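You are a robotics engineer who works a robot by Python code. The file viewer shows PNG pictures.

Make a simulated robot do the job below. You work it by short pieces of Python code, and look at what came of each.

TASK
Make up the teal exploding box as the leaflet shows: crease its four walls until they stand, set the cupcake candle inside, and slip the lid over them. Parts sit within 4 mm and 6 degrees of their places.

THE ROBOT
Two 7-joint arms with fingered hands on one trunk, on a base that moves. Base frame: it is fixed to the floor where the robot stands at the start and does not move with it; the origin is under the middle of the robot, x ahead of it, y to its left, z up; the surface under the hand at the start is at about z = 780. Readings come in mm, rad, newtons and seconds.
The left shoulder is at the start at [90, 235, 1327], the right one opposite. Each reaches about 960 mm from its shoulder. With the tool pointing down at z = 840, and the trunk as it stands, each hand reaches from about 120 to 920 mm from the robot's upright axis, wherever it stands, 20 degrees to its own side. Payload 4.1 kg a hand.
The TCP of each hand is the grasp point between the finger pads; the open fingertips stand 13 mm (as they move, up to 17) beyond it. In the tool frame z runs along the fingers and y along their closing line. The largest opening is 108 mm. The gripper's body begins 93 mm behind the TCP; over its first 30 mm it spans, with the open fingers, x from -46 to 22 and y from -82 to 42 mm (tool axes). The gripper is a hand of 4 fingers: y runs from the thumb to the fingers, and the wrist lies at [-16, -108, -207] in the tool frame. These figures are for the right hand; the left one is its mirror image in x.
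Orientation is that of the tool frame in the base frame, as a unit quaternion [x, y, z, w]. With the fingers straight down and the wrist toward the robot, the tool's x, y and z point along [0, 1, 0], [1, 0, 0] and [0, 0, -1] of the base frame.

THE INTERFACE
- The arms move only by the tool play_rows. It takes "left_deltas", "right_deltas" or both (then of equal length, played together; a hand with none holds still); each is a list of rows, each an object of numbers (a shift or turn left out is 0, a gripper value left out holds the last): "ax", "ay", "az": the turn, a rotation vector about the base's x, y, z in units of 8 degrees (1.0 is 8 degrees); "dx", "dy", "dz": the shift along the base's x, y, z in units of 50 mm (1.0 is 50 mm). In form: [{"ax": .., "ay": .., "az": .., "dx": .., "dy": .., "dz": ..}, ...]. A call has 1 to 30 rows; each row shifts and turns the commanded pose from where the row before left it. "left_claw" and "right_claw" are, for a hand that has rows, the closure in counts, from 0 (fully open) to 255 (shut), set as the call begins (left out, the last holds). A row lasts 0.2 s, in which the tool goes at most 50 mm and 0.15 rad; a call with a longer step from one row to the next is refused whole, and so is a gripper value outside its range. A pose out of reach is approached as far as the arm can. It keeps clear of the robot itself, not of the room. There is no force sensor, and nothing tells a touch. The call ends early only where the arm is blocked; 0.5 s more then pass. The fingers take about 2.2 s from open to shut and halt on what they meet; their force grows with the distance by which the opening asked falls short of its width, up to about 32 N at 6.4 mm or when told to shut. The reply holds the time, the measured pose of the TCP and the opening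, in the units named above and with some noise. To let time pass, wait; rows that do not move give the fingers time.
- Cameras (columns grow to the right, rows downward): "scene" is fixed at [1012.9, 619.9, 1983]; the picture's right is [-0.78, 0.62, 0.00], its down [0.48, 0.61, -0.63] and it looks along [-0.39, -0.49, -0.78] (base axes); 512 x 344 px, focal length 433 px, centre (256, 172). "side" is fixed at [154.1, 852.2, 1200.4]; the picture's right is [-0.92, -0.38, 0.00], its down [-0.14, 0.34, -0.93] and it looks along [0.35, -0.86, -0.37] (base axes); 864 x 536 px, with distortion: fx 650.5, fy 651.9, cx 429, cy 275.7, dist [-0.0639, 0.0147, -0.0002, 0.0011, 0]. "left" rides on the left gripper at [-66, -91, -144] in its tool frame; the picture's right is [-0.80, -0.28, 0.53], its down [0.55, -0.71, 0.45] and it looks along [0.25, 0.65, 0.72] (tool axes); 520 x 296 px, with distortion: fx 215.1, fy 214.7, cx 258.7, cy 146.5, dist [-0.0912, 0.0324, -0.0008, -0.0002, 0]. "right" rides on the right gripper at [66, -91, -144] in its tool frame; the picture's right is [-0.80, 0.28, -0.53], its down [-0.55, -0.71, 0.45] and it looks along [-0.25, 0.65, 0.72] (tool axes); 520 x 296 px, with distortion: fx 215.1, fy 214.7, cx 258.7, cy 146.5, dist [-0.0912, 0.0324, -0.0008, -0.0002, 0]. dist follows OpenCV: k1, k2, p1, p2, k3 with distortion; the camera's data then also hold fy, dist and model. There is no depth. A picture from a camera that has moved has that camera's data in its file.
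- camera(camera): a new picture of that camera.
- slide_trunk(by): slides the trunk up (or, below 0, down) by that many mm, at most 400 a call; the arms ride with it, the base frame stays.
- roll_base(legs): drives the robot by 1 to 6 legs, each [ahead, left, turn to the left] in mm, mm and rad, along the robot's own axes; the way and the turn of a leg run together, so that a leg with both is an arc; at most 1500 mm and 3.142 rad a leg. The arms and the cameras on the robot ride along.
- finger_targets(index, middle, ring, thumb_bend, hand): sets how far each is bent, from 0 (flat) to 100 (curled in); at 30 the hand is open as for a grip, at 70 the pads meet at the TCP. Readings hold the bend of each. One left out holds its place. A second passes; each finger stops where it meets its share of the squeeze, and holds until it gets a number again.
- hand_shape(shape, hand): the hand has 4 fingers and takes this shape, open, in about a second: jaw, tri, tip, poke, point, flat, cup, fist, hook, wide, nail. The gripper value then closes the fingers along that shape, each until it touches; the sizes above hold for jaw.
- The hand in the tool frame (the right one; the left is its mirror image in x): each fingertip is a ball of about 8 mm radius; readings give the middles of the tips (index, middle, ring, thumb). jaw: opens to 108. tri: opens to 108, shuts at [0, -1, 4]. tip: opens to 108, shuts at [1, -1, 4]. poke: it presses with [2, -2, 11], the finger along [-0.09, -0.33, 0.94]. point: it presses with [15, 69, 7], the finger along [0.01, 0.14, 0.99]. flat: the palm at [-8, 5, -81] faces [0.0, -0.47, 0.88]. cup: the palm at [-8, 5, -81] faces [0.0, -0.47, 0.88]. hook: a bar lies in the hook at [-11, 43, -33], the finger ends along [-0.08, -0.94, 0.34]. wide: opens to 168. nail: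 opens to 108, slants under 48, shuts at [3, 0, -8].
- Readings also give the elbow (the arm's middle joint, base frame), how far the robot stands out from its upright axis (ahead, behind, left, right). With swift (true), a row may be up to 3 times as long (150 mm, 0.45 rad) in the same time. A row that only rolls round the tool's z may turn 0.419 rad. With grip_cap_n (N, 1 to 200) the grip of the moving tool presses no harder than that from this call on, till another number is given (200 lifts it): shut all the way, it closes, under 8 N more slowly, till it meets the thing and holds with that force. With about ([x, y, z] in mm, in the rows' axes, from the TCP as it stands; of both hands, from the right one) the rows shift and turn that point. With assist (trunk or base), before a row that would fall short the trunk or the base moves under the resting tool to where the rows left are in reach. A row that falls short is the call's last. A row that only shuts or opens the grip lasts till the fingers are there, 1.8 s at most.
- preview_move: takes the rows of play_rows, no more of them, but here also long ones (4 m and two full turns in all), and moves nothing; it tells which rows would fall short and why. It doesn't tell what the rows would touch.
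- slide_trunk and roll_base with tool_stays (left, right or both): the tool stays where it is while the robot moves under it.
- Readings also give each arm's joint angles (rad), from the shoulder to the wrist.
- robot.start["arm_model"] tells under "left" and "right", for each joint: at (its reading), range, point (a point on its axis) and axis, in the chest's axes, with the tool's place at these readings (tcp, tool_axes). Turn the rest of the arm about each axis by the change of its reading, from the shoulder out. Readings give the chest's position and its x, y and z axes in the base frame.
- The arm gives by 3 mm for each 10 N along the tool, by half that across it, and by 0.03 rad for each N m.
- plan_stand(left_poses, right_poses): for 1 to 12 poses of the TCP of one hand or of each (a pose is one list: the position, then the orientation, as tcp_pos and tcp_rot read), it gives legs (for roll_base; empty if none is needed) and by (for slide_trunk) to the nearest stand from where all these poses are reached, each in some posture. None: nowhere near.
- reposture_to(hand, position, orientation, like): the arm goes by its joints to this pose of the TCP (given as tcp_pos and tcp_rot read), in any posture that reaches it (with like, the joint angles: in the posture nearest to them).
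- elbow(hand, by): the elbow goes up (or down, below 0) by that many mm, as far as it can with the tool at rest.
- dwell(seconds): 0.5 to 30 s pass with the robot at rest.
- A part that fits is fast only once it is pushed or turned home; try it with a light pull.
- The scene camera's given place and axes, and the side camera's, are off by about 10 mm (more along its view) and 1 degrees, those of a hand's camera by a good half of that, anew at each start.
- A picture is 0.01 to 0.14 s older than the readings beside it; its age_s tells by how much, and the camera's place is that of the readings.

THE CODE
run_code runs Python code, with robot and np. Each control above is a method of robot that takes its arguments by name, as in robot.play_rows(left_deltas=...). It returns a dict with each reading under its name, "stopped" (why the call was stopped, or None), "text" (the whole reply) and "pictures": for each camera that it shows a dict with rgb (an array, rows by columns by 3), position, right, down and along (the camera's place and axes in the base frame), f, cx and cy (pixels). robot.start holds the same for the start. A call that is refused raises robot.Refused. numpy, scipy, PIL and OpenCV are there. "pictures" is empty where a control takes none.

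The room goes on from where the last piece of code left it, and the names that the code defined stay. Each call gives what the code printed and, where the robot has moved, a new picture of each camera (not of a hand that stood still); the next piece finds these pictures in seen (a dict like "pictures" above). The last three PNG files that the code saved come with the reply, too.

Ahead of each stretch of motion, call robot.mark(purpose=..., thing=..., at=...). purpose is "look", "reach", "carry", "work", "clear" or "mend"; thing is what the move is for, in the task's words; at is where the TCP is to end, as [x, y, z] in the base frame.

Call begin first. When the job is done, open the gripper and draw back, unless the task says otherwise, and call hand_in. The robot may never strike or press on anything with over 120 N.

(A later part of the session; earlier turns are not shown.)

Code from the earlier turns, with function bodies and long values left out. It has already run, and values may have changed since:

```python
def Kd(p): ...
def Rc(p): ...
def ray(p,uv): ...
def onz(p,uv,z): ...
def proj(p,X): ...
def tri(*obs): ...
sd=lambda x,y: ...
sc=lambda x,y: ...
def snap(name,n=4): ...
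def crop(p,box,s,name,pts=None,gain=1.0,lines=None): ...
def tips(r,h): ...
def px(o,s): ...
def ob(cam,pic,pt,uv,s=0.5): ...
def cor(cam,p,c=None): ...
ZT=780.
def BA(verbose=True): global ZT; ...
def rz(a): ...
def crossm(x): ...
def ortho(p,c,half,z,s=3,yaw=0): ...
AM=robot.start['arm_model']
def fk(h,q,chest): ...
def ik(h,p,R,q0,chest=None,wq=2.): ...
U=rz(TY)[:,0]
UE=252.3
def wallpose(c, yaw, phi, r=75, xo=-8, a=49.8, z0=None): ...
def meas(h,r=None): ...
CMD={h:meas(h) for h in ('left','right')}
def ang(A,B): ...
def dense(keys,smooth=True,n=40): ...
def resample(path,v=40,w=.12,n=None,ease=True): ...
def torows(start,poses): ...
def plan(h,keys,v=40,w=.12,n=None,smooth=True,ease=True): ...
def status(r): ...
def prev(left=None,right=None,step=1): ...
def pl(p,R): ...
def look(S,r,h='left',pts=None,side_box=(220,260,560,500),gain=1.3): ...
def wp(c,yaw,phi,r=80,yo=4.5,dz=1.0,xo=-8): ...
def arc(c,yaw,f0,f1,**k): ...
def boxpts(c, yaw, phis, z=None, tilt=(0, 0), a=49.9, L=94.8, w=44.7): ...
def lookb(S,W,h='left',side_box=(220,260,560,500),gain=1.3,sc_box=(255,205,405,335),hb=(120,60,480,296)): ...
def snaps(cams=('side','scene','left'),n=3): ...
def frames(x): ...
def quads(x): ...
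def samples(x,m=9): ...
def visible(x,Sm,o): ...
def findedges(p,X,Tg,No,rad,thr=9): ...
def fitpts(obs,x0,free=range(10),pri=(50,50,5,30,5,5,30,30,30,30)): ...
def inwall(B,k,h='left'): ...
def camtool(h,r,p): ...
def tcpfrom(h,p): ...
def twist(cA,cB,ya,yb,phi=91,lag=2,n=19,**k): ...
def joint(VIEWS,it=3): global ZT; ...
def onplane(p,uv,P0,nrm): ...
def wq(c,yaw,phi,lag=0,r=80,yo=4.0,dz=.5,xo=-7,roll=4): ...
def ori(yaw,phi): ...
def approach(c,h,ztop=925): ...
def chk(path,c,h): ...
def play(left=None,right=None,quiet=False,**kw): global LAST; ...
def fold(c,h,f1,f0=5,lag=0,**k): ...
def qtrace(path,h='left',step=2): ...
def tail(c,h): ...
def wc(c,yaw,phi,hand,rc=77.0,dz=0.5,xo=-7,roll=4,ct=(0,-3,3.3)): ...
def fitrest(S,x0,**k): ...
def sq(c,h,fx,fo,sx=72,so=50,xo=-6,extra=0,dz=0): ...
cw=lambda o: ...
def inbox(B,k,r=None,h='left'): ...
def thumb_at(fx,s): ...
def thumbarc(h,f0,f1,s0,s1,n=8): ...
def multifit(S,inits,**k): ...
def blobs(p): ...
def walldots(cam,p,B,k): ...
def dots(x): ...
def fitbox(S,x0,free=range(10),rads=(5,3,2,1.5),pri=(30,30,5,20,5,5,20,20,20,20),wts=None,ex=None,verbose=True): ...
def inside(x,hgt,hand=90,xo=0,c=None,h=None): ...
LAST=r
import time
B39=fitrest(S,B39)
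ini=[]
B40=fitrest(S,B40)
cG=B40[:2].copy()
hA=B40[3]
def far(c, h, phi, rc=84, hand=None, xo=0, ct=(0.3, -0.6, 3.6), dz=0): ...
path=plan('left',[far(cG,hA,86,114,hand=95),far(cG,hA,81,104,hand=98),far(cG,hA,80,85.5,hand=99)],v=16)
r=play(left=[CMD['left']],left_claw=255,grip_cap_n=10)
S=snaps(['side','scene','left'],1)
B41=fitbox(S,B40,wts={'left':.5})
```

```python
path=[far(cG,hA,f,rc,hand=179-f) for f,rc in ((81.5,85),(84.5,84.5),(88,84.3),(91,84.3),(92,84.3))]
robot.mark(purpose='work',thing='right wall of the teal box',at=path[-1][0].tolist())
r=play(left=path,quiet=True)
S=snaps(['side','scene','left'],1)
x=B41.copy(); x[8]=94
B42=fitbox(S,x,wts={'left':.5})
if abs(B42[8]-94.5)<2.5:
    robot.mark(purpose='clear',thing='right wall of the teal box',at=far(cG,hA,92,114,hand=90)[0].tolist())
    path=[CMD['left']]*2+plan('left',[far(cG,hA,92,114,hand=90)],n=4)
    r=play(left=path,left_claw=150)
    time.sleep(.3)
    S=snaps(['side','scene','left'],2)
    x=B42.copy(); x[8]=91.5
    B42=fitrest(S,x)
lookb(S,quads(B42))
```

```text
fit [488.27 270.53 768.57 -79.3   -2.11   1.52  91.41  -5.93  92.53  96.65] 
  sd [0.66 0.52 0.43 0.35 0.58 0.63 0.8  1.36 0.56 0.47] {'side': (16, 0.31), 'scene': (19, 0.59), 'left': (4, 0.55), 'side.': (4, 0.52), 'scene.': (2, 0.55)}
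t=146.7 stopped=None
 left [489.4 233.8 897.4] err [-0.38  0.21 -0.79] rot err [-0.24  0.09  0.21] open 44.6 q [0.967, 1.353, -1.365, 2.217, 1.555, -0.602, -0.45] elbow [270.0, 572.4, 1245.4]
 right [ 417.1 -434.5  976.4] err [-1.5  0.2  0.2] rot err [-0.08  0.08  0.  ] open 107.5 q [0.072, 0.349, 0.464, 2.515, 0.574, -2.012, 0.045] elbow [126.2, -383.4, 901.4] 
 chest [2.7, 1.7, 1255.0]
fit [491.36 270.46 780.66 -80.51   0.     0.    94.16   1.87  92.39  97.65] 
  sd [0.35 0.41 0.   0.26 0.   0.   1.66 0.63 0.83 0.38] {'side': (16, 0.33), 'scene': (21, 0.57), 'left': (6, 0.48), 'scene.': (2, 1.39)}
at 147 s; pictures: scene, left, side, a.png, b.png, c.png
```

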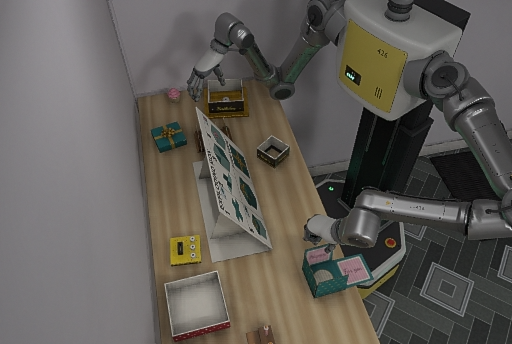

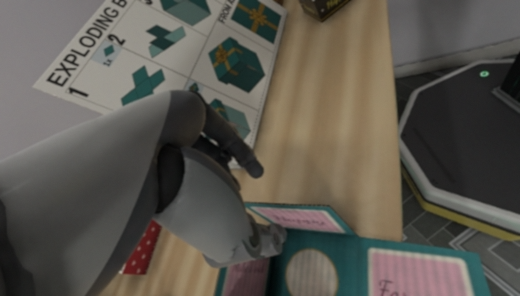

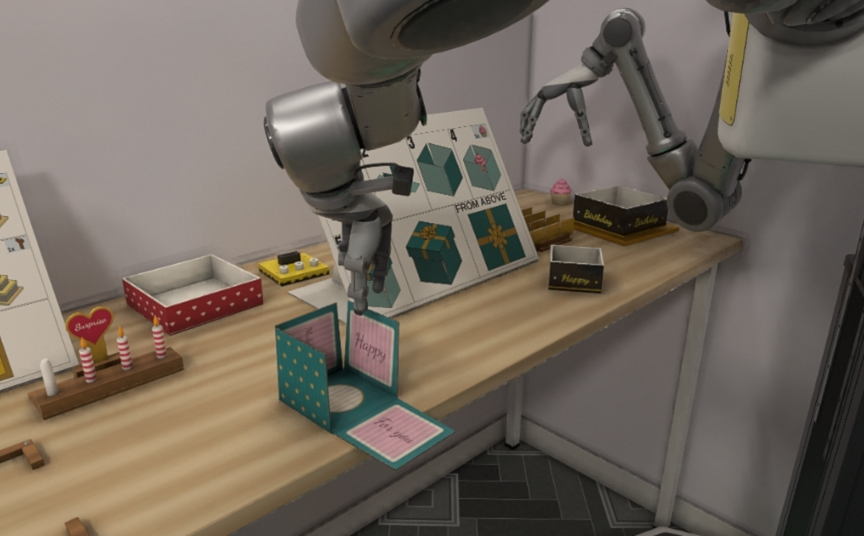

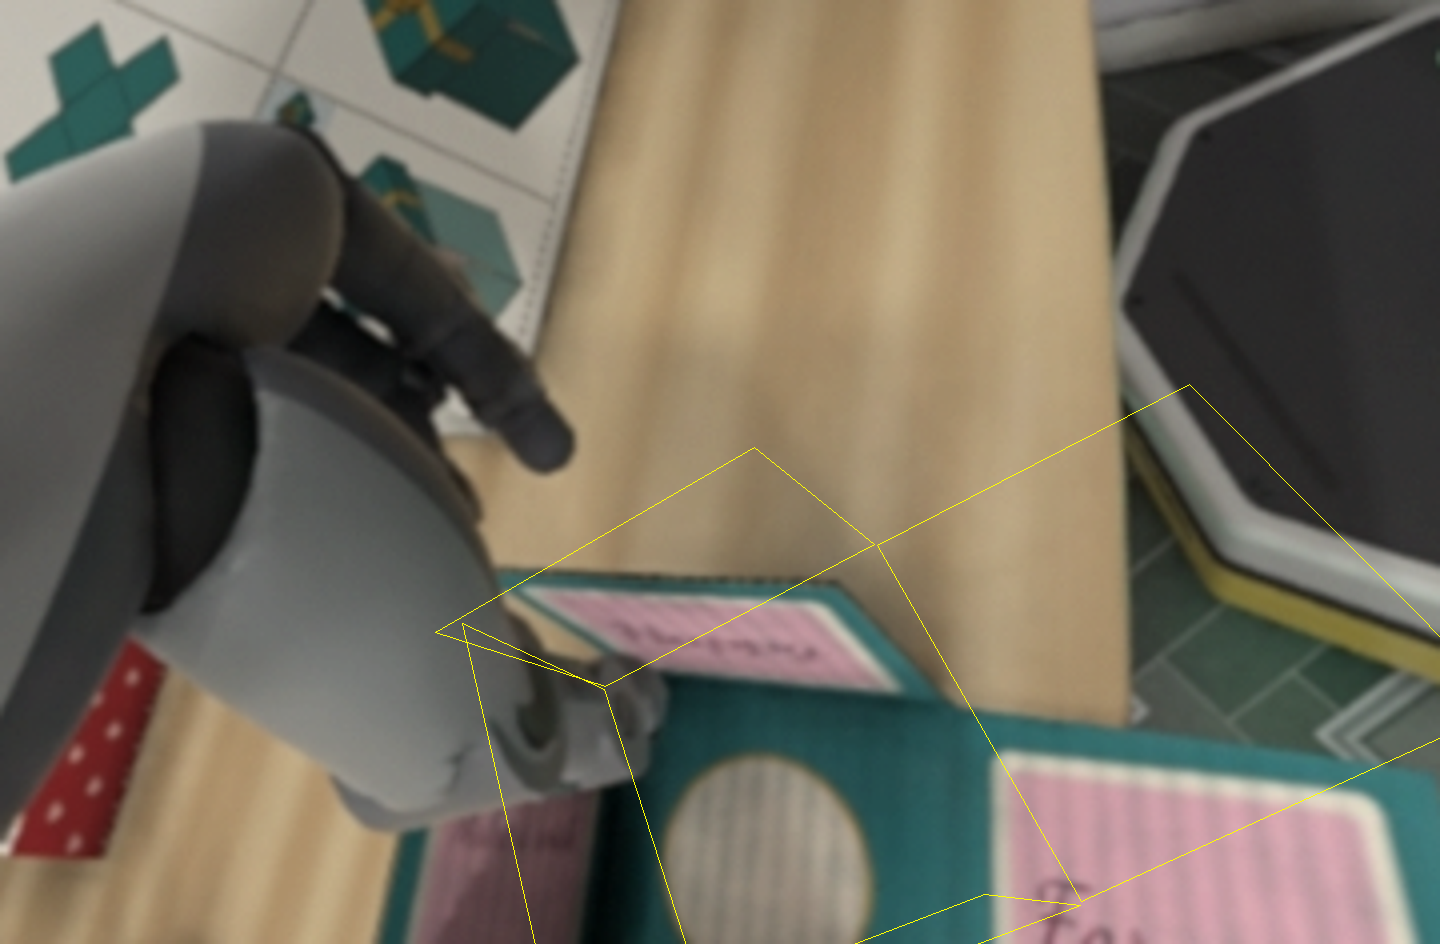

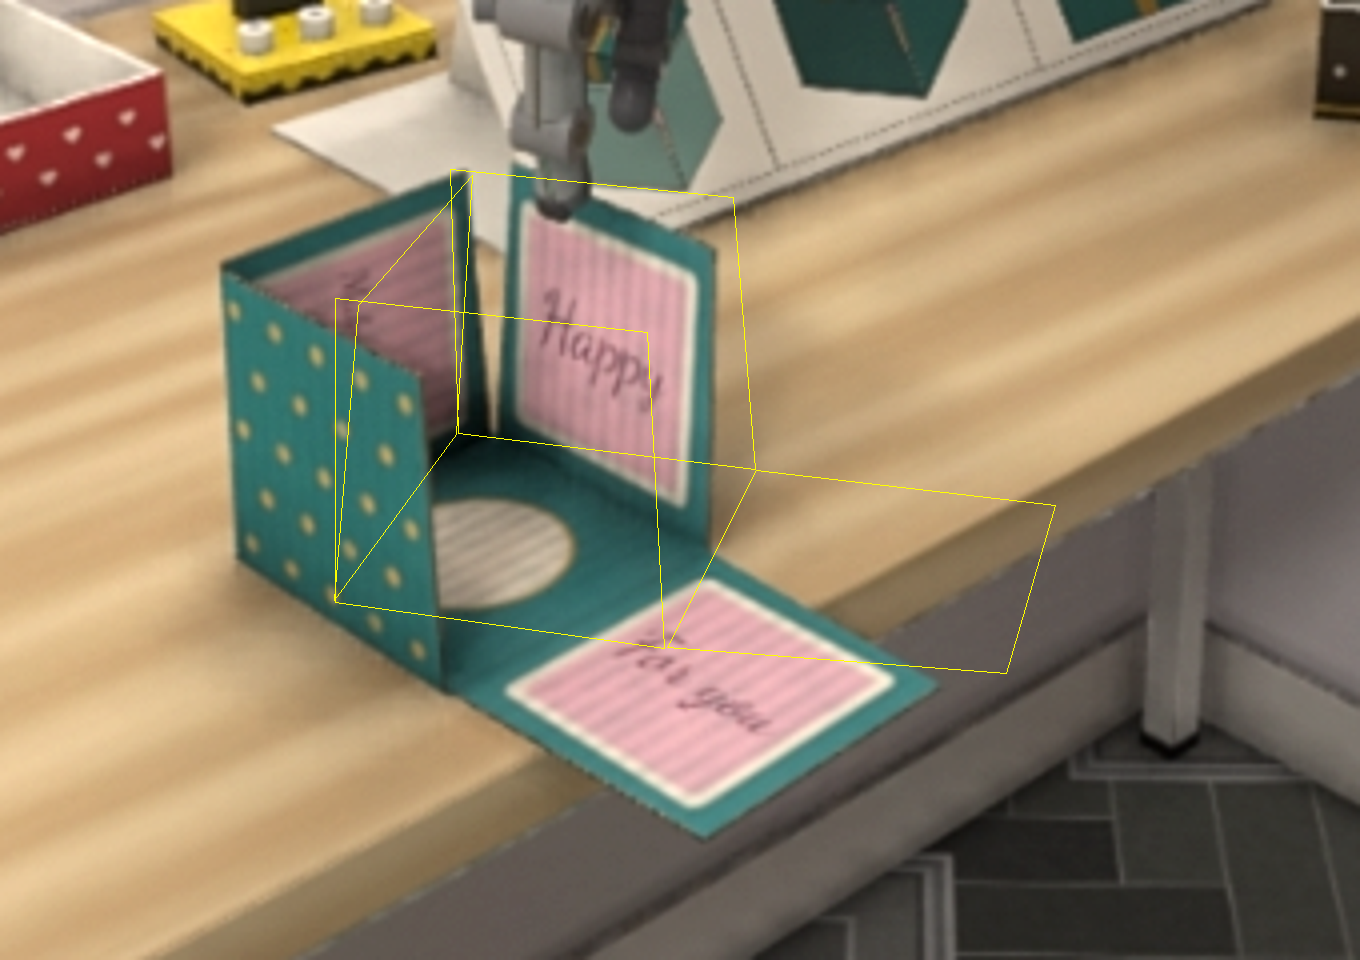

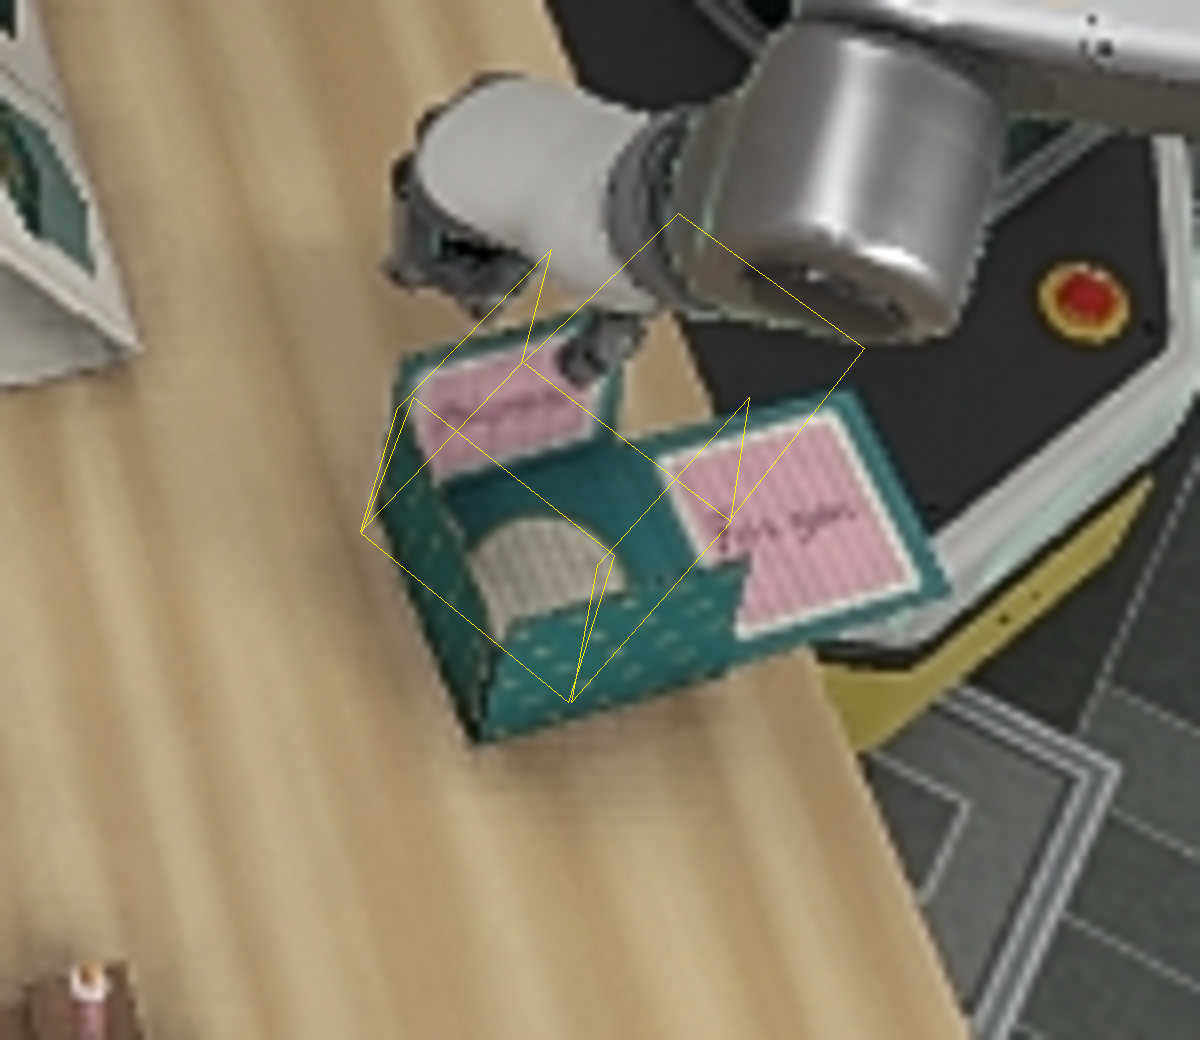

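```python
ps=cor('side',S['side']); f=px((220,260),4)
P=[onz(ps,f(*q),ZT+.5) for q in [(240,560),(445,692),(712,550),(705,836),(936,686)]]
print(np.array(P))
c0=(P[0]+P[2])[:2]/2; hb=np.degrees(np.arctan2(*(P[0]-P[3])[[1,0]])); print(c0,hb)
ini=[np.r_[c0,ZT+.5,hb-90,0,0,91.5,1,c_,90.3] for c_ in (80,85,91)]
B43=multifit(S,ini,wts={'left':.5}); B43=fitrest(S,B43)
print(B43[:2]@U[:2]-UE)
lookb(S,quads(B43))
```

```text
[[570.38 319.91 780.66]
 [480.62 353.65 780.66]
 [443.72 260.48 780.66]
 [389.24 381.64 780.66]
 [358.12 299.37 780.66]]
[507.05 290.2 ] -18.817936353153524
fit [ 508.48  289.94  780.28 -110.91   -0.21    0.07   91.46    0.73   85.15   90.13] 
  sd [0.12 0.16 0.12 0.07 0.11 0.09 0.15 0.19 0.18 0.14] {'side': (161, 0.17), 'scene': (86, 0.09), 'left': (36, 0.99), 'side.': (42, 0.15)}
fit [ 508.37  290.23  780.66 -110.87    0.      0.     91.49    0.92   85.13   90.25] 
  sd [0.08 0.09 0.   0.06 0.   0.   0.11 0.13 0.18 0.14] {'side': (161, 0.2), 'scene': (86, 0.19), 'left': (36, 0.8), 'side.': (42, 0.1)}
91.59556364659443
at 147 s; pictures: a.png, b.png, c.png
```

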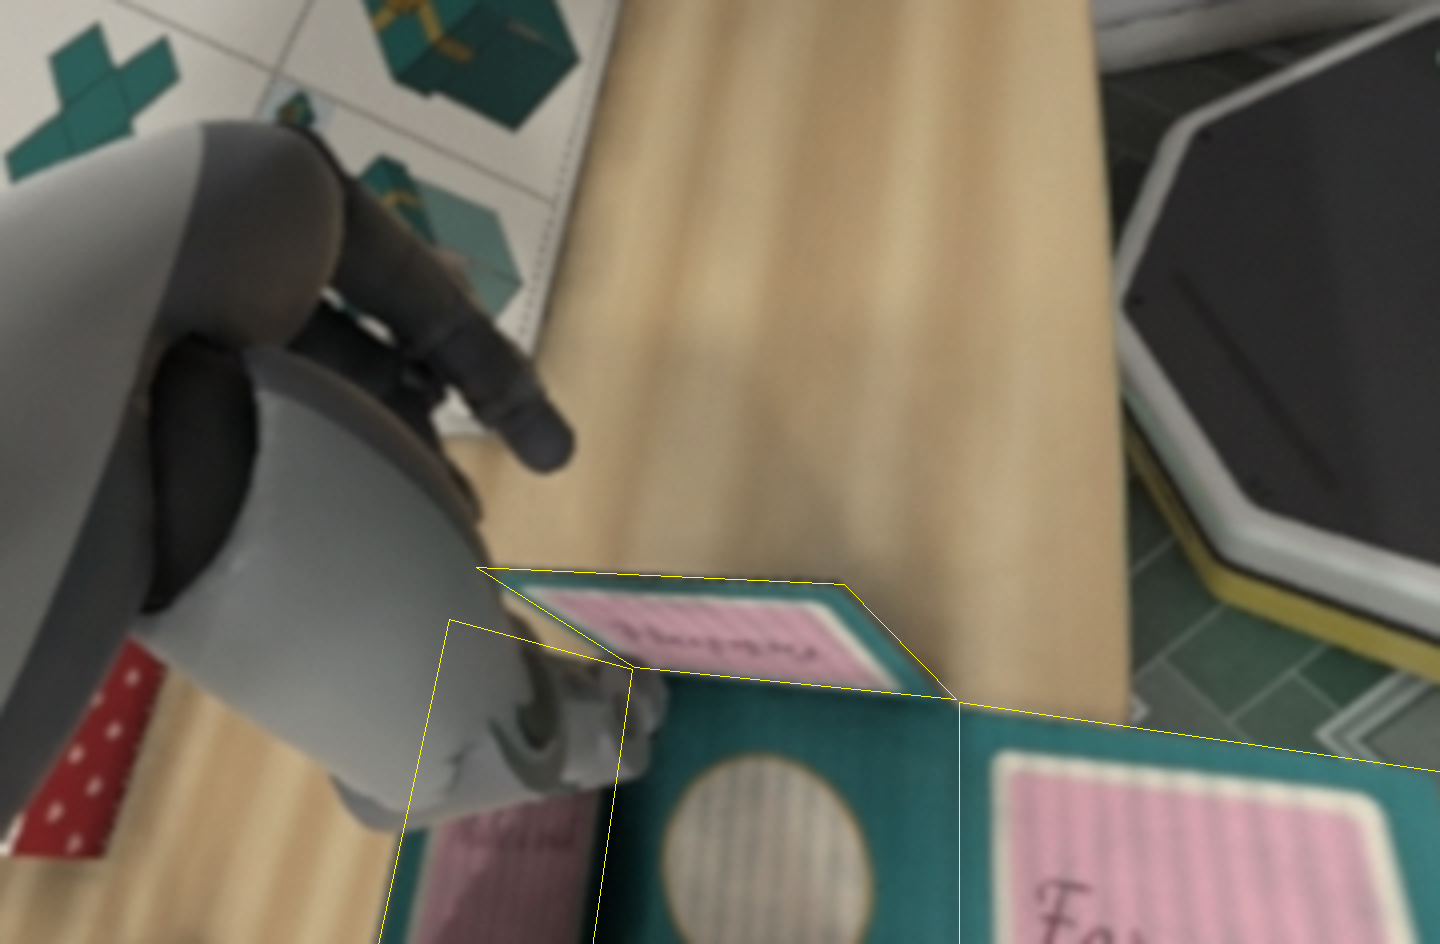

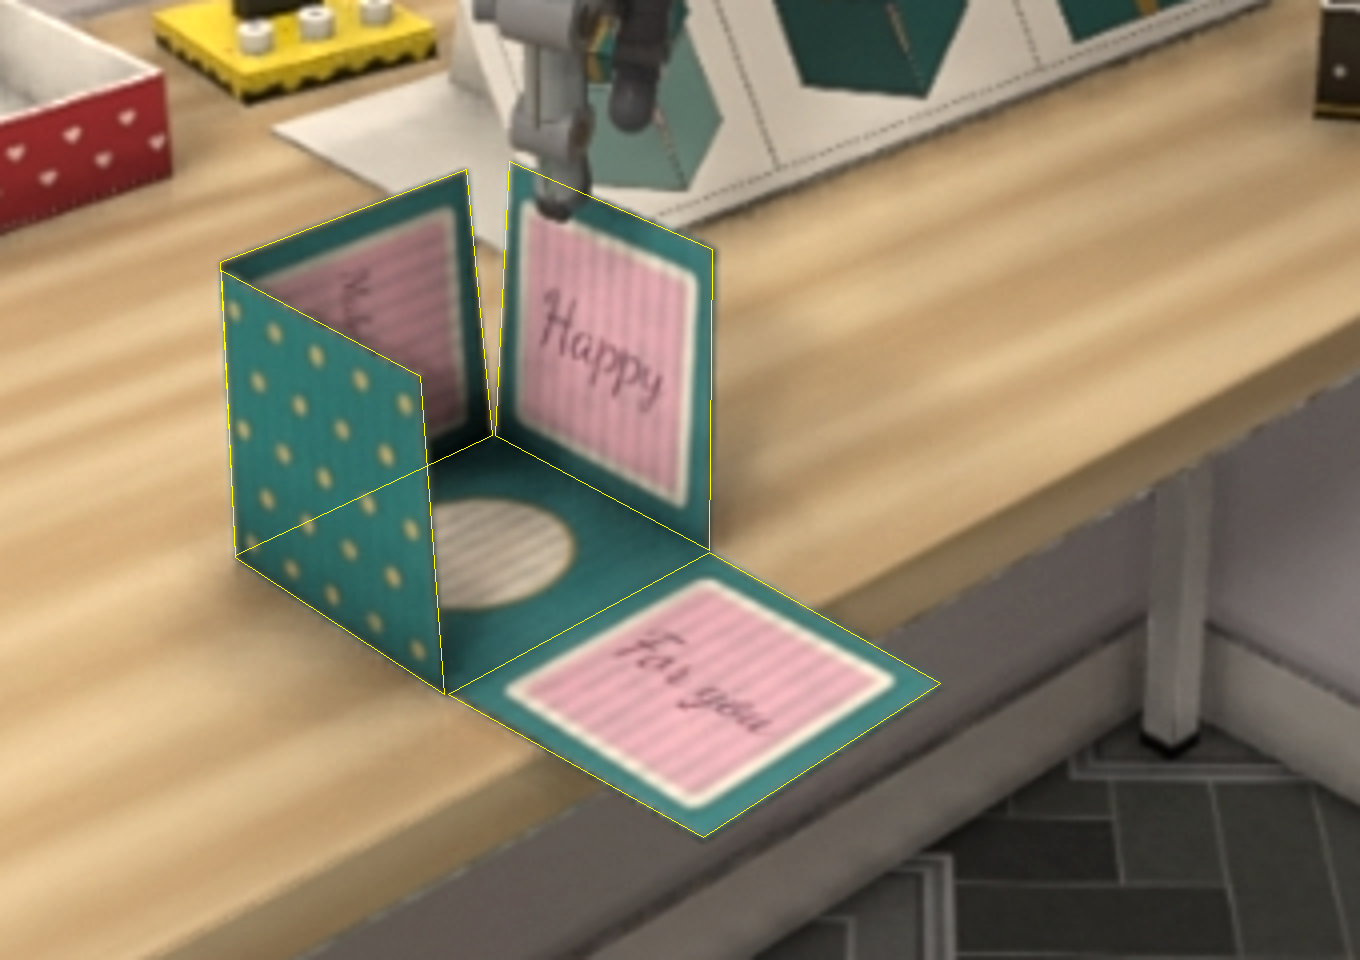

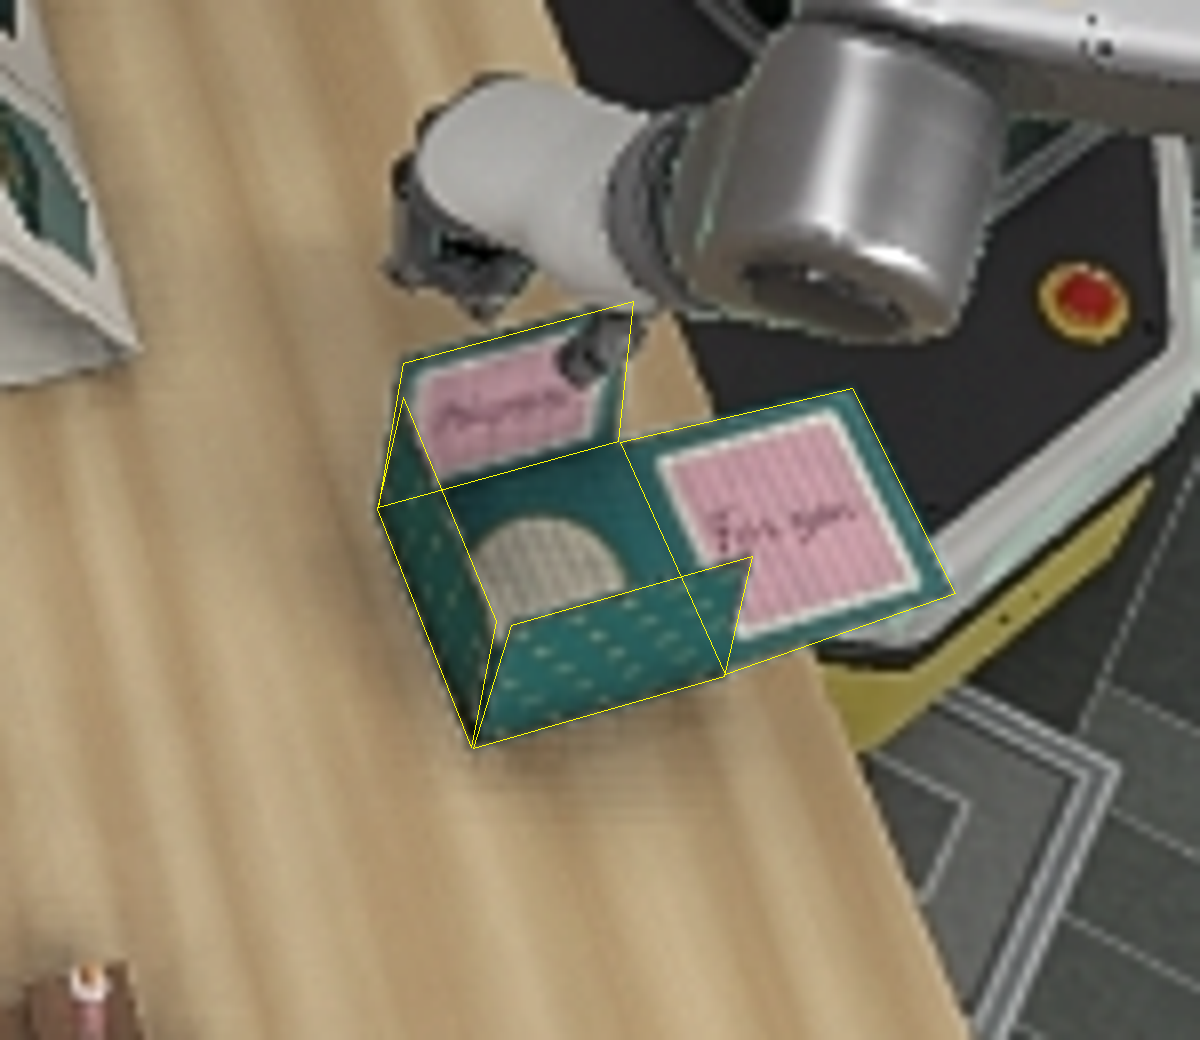

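```python
cG=B43[:2].copy(); hA=B43[3]; hB=hA+90
def farj(c,h,phi,rc=82,hand=None,xo=-7,ct=(0,-3.3,3.3),dz=0,roll=4):
    hand=180-phi if hand is None else hand
    n=rz(h)[:,0]; R=ori(h,hand)@rz(roll); a=np.radians(phi)
    P=np.r_[c,ZT+.5+dz]+50.1*n+rc*(np.cos(a)*n+np.sin(a)*np.array([0,0,1.]))+xo*rz(h)[:,1]
    return P-R@np.array(ct),R
print(np.round(AM['left']['range'],2).tolist())
path=plan('left',[farj(cG,hA,86,116,hand=94),farj(cG,hA,85,82,hand=95)],v=16)
prev(left=path); print(qtrace(path))
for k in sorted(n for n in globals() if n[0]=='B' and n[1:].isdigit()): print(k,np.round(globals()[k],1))
```

```text
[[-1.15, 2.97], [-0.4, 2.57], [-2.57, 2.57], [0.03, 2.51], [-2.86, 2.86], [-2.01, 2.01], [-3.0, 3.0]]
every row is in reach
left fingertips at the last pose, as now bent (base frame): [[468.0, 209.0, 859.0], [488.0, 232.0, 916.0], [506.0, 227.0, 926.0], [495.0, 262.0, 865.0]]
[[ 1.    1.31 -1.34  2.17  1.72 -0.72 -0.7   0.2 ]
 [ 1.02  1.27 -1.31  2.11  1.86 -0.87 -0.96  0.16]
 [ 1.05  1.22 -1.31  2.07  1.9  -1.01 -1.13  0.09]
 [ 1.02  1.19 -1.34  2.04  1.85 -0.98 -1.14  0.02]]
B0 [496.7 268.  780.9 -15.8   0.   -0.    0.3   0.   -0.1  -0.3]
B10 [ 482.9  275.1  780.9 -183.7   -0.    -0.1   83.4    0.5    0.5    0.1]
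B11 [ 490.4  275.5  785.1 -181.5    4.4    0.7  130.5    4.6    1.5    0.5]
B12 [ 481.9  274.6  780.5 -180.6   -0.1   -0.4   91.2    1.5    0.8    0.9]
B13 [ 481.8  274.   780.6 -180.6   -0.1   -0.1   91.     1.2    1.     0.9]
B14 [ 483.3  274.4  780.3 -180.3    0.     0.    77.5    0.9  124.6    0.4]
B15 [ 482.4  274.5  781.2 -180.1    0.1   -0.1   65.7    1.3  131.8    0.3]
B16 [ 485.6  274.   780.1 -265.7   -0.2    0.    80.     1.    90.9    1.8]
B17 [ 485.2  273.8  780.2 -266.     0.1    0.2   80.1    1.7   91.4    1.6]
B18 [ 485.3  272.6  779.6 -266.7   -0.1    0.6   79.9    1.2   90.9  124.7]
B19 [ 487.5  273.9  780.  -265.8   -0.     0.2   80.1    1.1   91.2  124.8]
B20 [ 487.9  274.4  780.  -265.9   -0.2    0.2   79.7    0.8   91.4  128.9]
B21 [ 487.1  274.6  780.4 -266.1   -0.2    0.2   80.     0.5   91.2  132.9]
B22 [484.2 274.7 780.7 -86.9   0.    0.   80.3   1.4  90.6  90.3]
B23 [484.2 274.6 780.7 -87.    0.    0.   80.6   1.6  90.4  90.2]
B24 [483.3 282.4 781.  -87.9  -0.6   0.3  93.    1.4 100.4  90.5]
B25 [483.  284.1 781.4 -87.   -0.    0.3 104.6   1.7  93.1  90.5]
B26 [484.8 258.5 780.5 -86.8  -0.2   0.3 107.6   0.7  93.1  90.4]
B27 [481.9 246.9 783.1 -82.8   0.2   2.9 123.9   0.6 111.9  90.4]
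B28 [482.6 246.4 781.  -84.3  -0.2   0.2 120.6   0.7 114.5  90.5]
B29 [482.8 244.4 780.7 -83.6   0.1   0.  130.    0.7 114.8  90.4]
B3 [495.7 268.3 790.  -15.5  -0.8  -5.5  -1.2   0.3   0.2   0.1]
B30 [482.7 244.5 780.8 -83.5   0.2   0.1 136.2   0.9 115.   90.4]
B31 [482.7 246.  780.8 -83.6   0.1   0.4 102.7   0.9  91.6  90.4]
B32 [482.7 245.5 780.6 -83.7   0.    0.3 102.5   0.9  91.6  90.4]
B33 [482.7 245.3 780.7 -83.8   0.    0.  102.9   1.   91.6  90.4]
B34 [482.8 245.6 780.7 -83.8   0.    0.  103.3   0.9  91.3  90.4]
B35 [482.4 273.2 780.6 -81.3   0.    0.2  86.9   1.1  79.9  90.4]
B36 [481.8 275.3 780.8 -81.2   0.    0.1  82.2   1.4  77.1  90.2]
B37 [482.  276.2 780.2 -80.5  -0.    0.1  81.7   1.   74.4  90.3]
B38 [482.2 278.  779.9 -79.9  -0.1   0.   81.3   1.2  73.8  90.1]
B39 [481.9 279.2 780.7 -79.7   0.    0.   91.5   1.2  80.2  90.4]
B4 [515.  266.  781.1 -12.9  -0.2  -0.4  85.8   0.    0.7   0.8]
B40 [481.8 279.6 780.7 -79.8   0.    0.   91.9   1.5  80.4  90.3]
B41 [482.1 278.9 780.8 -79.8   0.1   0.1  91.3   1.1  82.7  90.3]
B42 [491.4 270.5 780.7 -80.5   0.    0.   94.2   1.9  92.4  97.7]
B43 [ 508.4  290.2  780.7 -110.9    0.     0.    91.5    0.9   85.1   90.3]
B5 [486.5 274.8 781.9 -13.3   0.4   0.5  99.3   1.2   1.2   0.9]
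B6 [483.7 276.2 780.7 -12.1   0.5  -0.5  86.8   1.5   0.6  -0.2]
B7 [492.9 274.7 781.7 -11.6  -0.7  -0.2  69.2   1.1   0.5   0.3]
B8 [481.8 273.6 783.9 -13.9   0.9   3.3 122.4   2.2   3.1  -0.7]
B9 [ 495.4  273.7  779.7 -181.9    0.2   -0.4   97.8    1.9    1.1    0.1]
at 147 s; pictures: scene, side
```

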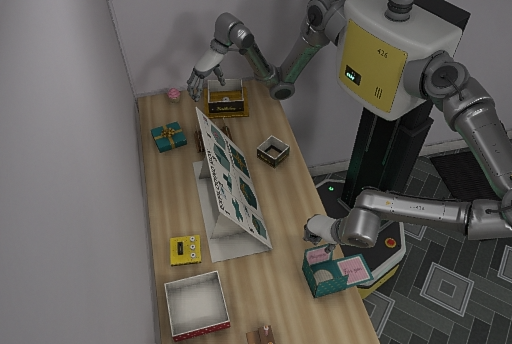

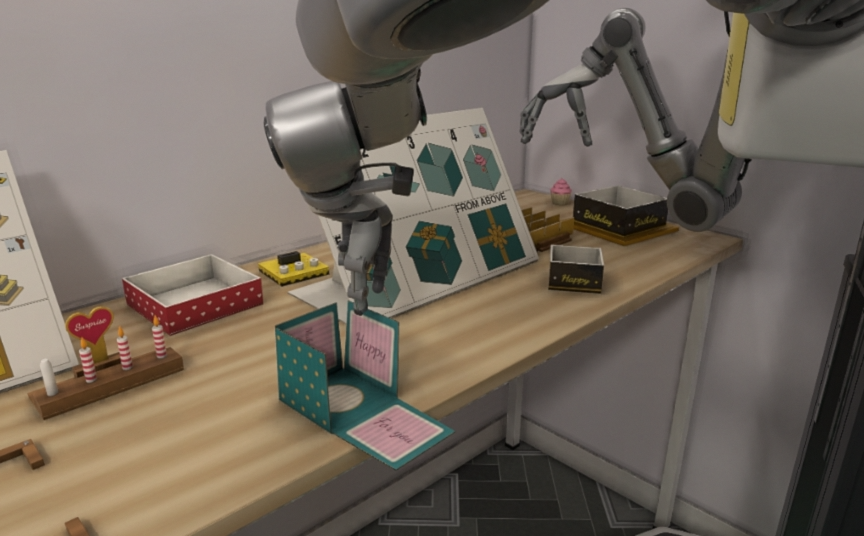

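```python
robot.mark(purpose='reach',thing='right wall of the teal box',at=path[-1][0].tolist())
LAST=robot.hand_shape(shape='jaw',hand='left')
path=plan('left',[farj(cG,hA+3,86,113,hand=94),farj(cG,hA,85,100,hand=95),farj(cG,hA,85,82,hand=95)],v=12,w=.11)
print(len(path))
r=play(left=path,left_claw=185,grip_cap_n=12,quiet=True)
r=play(left=[CMD['left']],left_claw=255,grip_cap_n=12)
print(r['left_fingertips'],r['left_bend'])
S=snaps(['side','scene','left'],1)
def near(B,dy=(0,),dc=((0,0),),ph={}):
    out=[]
    import itertools
    ks=list(ph)
    for y in dy:
        for d in dc:
            for vals in itertools.product(*[ph[k] for k in ks]):
                x=B.copy(); x[3]+=y; x[:2]+=d
                for k,v in zip(ks,vals): x[6+k]=v
                out.append(x)
    return out
B44=multifit(S,near(B43,dy=(-4,0,4)),wts={'left':.5})
print(inbox(B44,0))
SB=(230,280,480,490)
lookb(S,quads(B44),side_box=SB)
```

```text
10
t=151.9 stopped=None
 left [481.8 236.4 866.5] err [1.85 0.41 1.15] rot err [-0.12  0.06  0.25] open 0.1 q [1.012, 1.19, -1.337, 2.049, 1.833, -0.974, -1.134] elbow [315.3, 543.2, 1217.9]
 right [ 417.1 -434.7  976.3] err [-1.5  0.   0.1] rot err [-0.08  0.08  0.  ] open 107.5 q [0.072, 0.349, 0.464, 2.515, 0.574, -2.012, 0.045] elbow [126.2, -383.4, 901.4] 
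 chest [3.0, 1.5, 1255.0]
[[-7.5, 3.9, 5.0], [9.8, 2.9, 4.1], [27.2, 2.6, 0.3], [-0.3, -9.3, 3.5]] [70.0, 71.0, 71.0, 70.0]
fit [ 508.18  289.65  780.08 -110.13   -0.41    0.12   91.37    0.52   84.79   90.37] 
  sd [0.1  0.14 0.11 0.07 0.11 0.09 0.16 0.19 0.23 0.14] {'side': (149, 0.15), 'scene': (90, 0.24), 'left': (51, 0.68), 'side.': (42, 0.14)}
[[111.86 -14.8   81.18]
 [112.29   2.51  82.18]
 [113.67  19.86  86.01]
 [ 99.44  -6.61  83.78]]
at 152 s; pictures: scene, left, side, a.png, b.png, c.png
```

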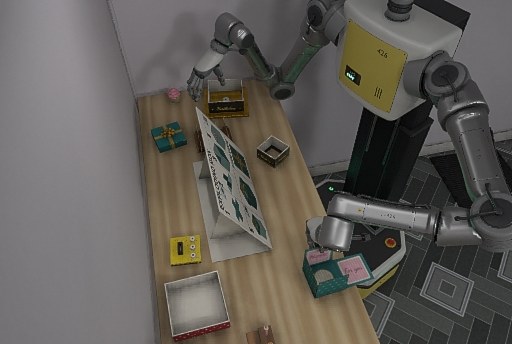

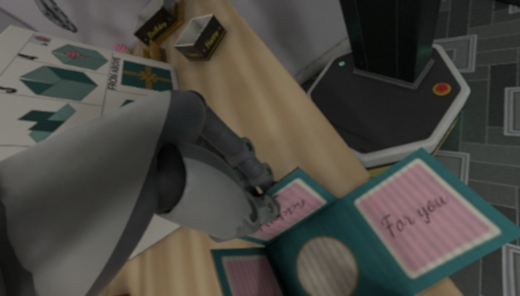

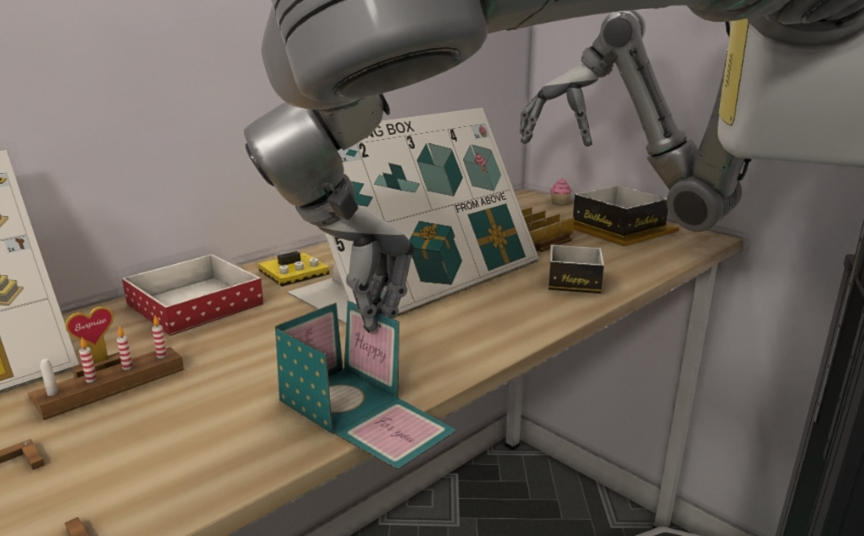

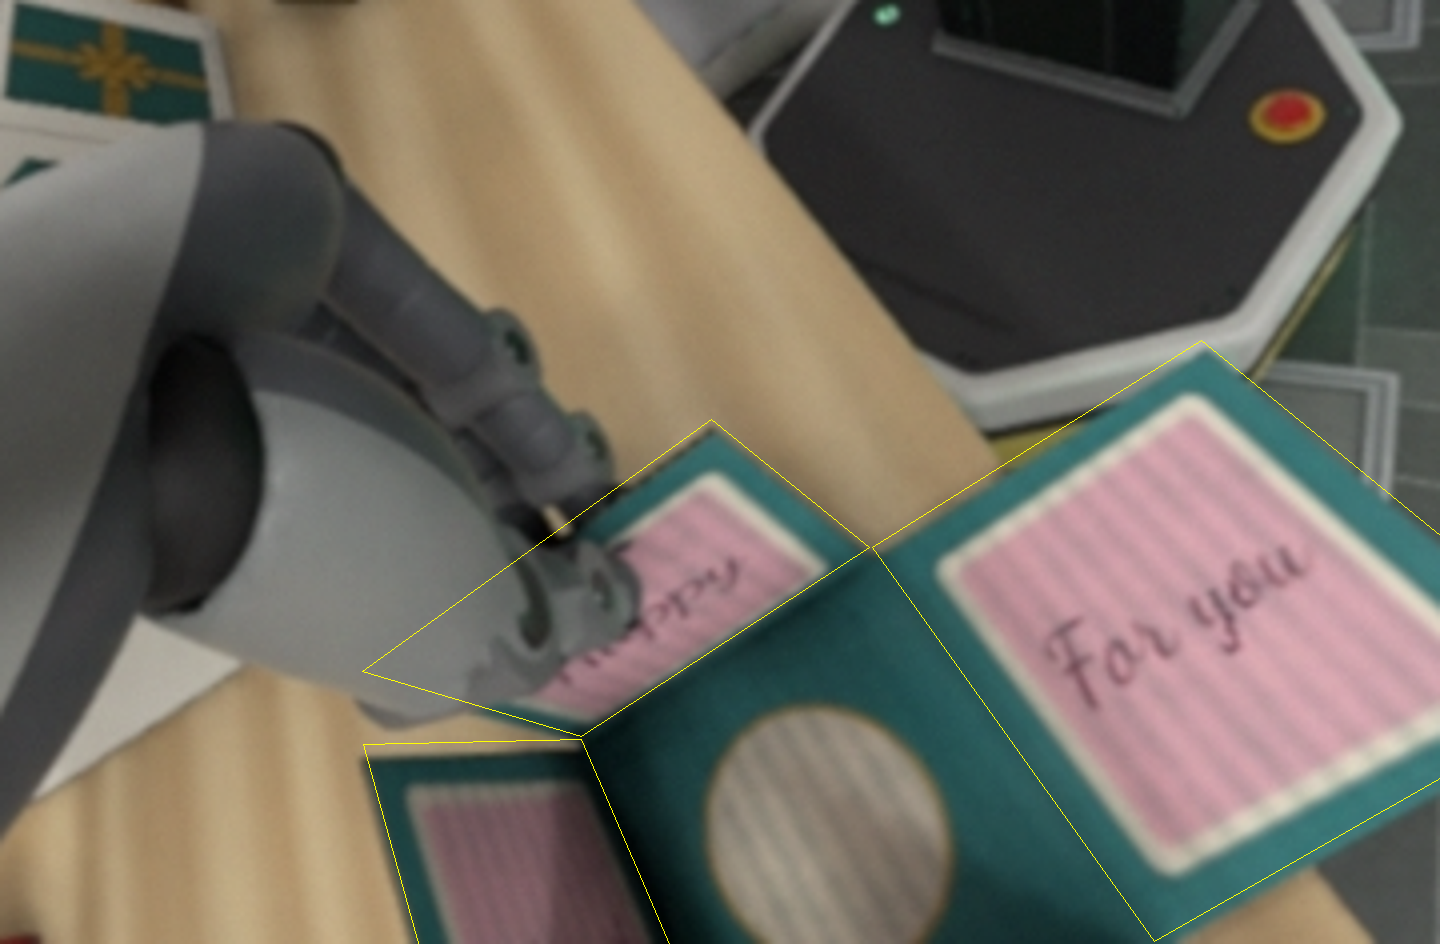

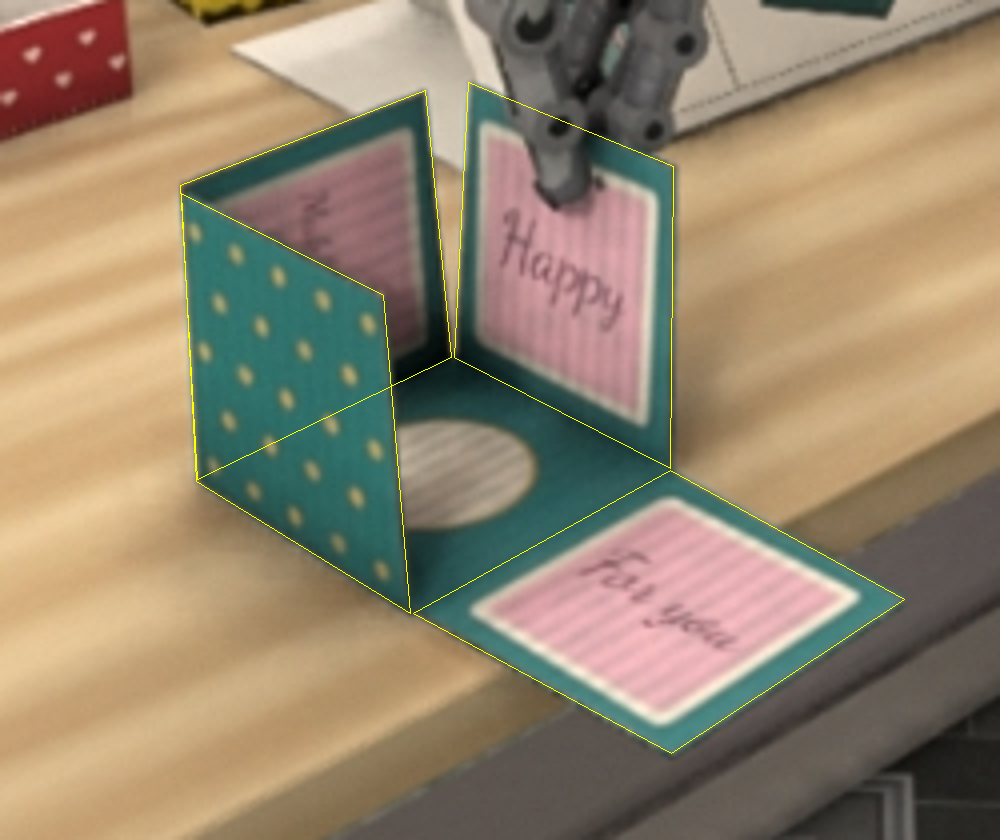

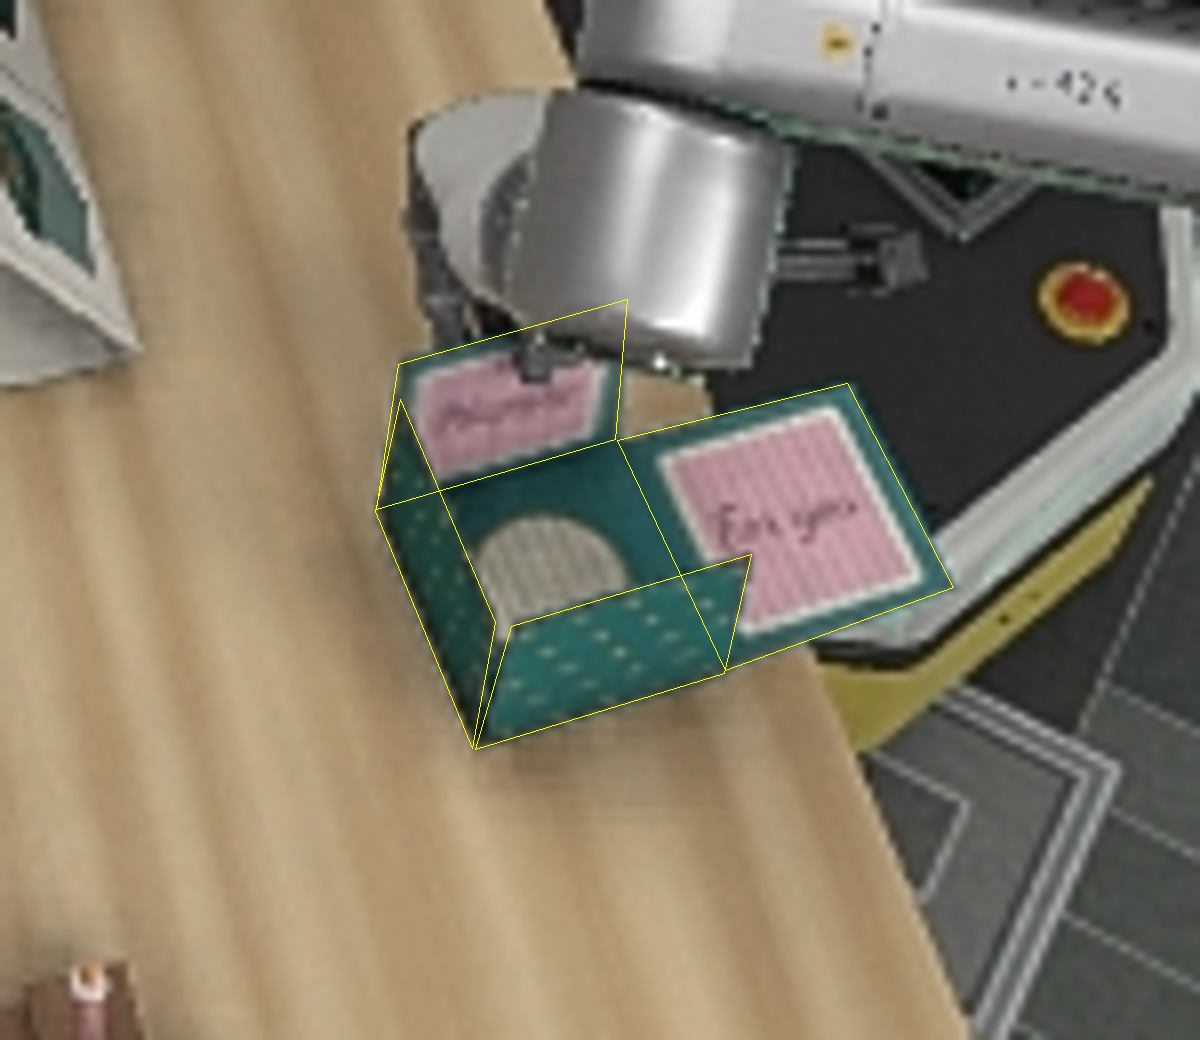

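```python
path=[farj(cG,hA,f,rc) for f,rc in ((86,81.5),(88.5,81),(91.5,80.8),(94,80.8),(95,80.8))]
robot.mark(purpose='work',thing='right wall of the teal box',at=path[-1][0].tolist())
r=play(left=path)
S=snaps(['side','scene','left'],1)
B45=multifit(S,near(B44,dy=(-2,2),ph={2:(88,92,95)}),wts={'left':.5})
print(inbox(B45,0))
lookb(S,quads(B45),side_box=SB)
```

```text
t=153.4 stopped=None
 left [485.9 251.  865.5] err [0.69 1.22 0.77] rot err [0.03 0.07 0.25] open 0.1 q [0.955, 1.208, -1.258, 1.904, 2.107, -1.023, -1.415] elbow [304.7, 547.2, 1209.5]
 right [ 416.9 -434.6  976.4] err [-1.7  0.1  0.2] rot err [-0.08  0.08  0.  ] open 107.5 q [0.075, 0.351, 0.466, 2.517, 0.578, -2.016, 0.047] elbow [127.7, -384.9, 901.8] 
 chest [3.3, 0.6, 1253.7]
fit [ 510.53  291.89  780.03 -112.82   -0.19    0.36   91.52    0.63   95.4    90.26] 
  sd [0.09 0.12 0.11 0.07 0.1  0.1  0.16 0.19 0.18 0.13] {'side': (138, 0.16), 'scene': (73, 0.14), 'left': (99, 0.5), 'side.': (42, 0.17)}
[[ 98.06 -15.03  81.3 ]
 [ 99.51   3.33  81.73]
 [ 98.84  20.13  84.97]
 [ 86.16  -7.76  81.03]]
at 153 s; pictures: scene, left, side, a.png, b.png, c.png
```

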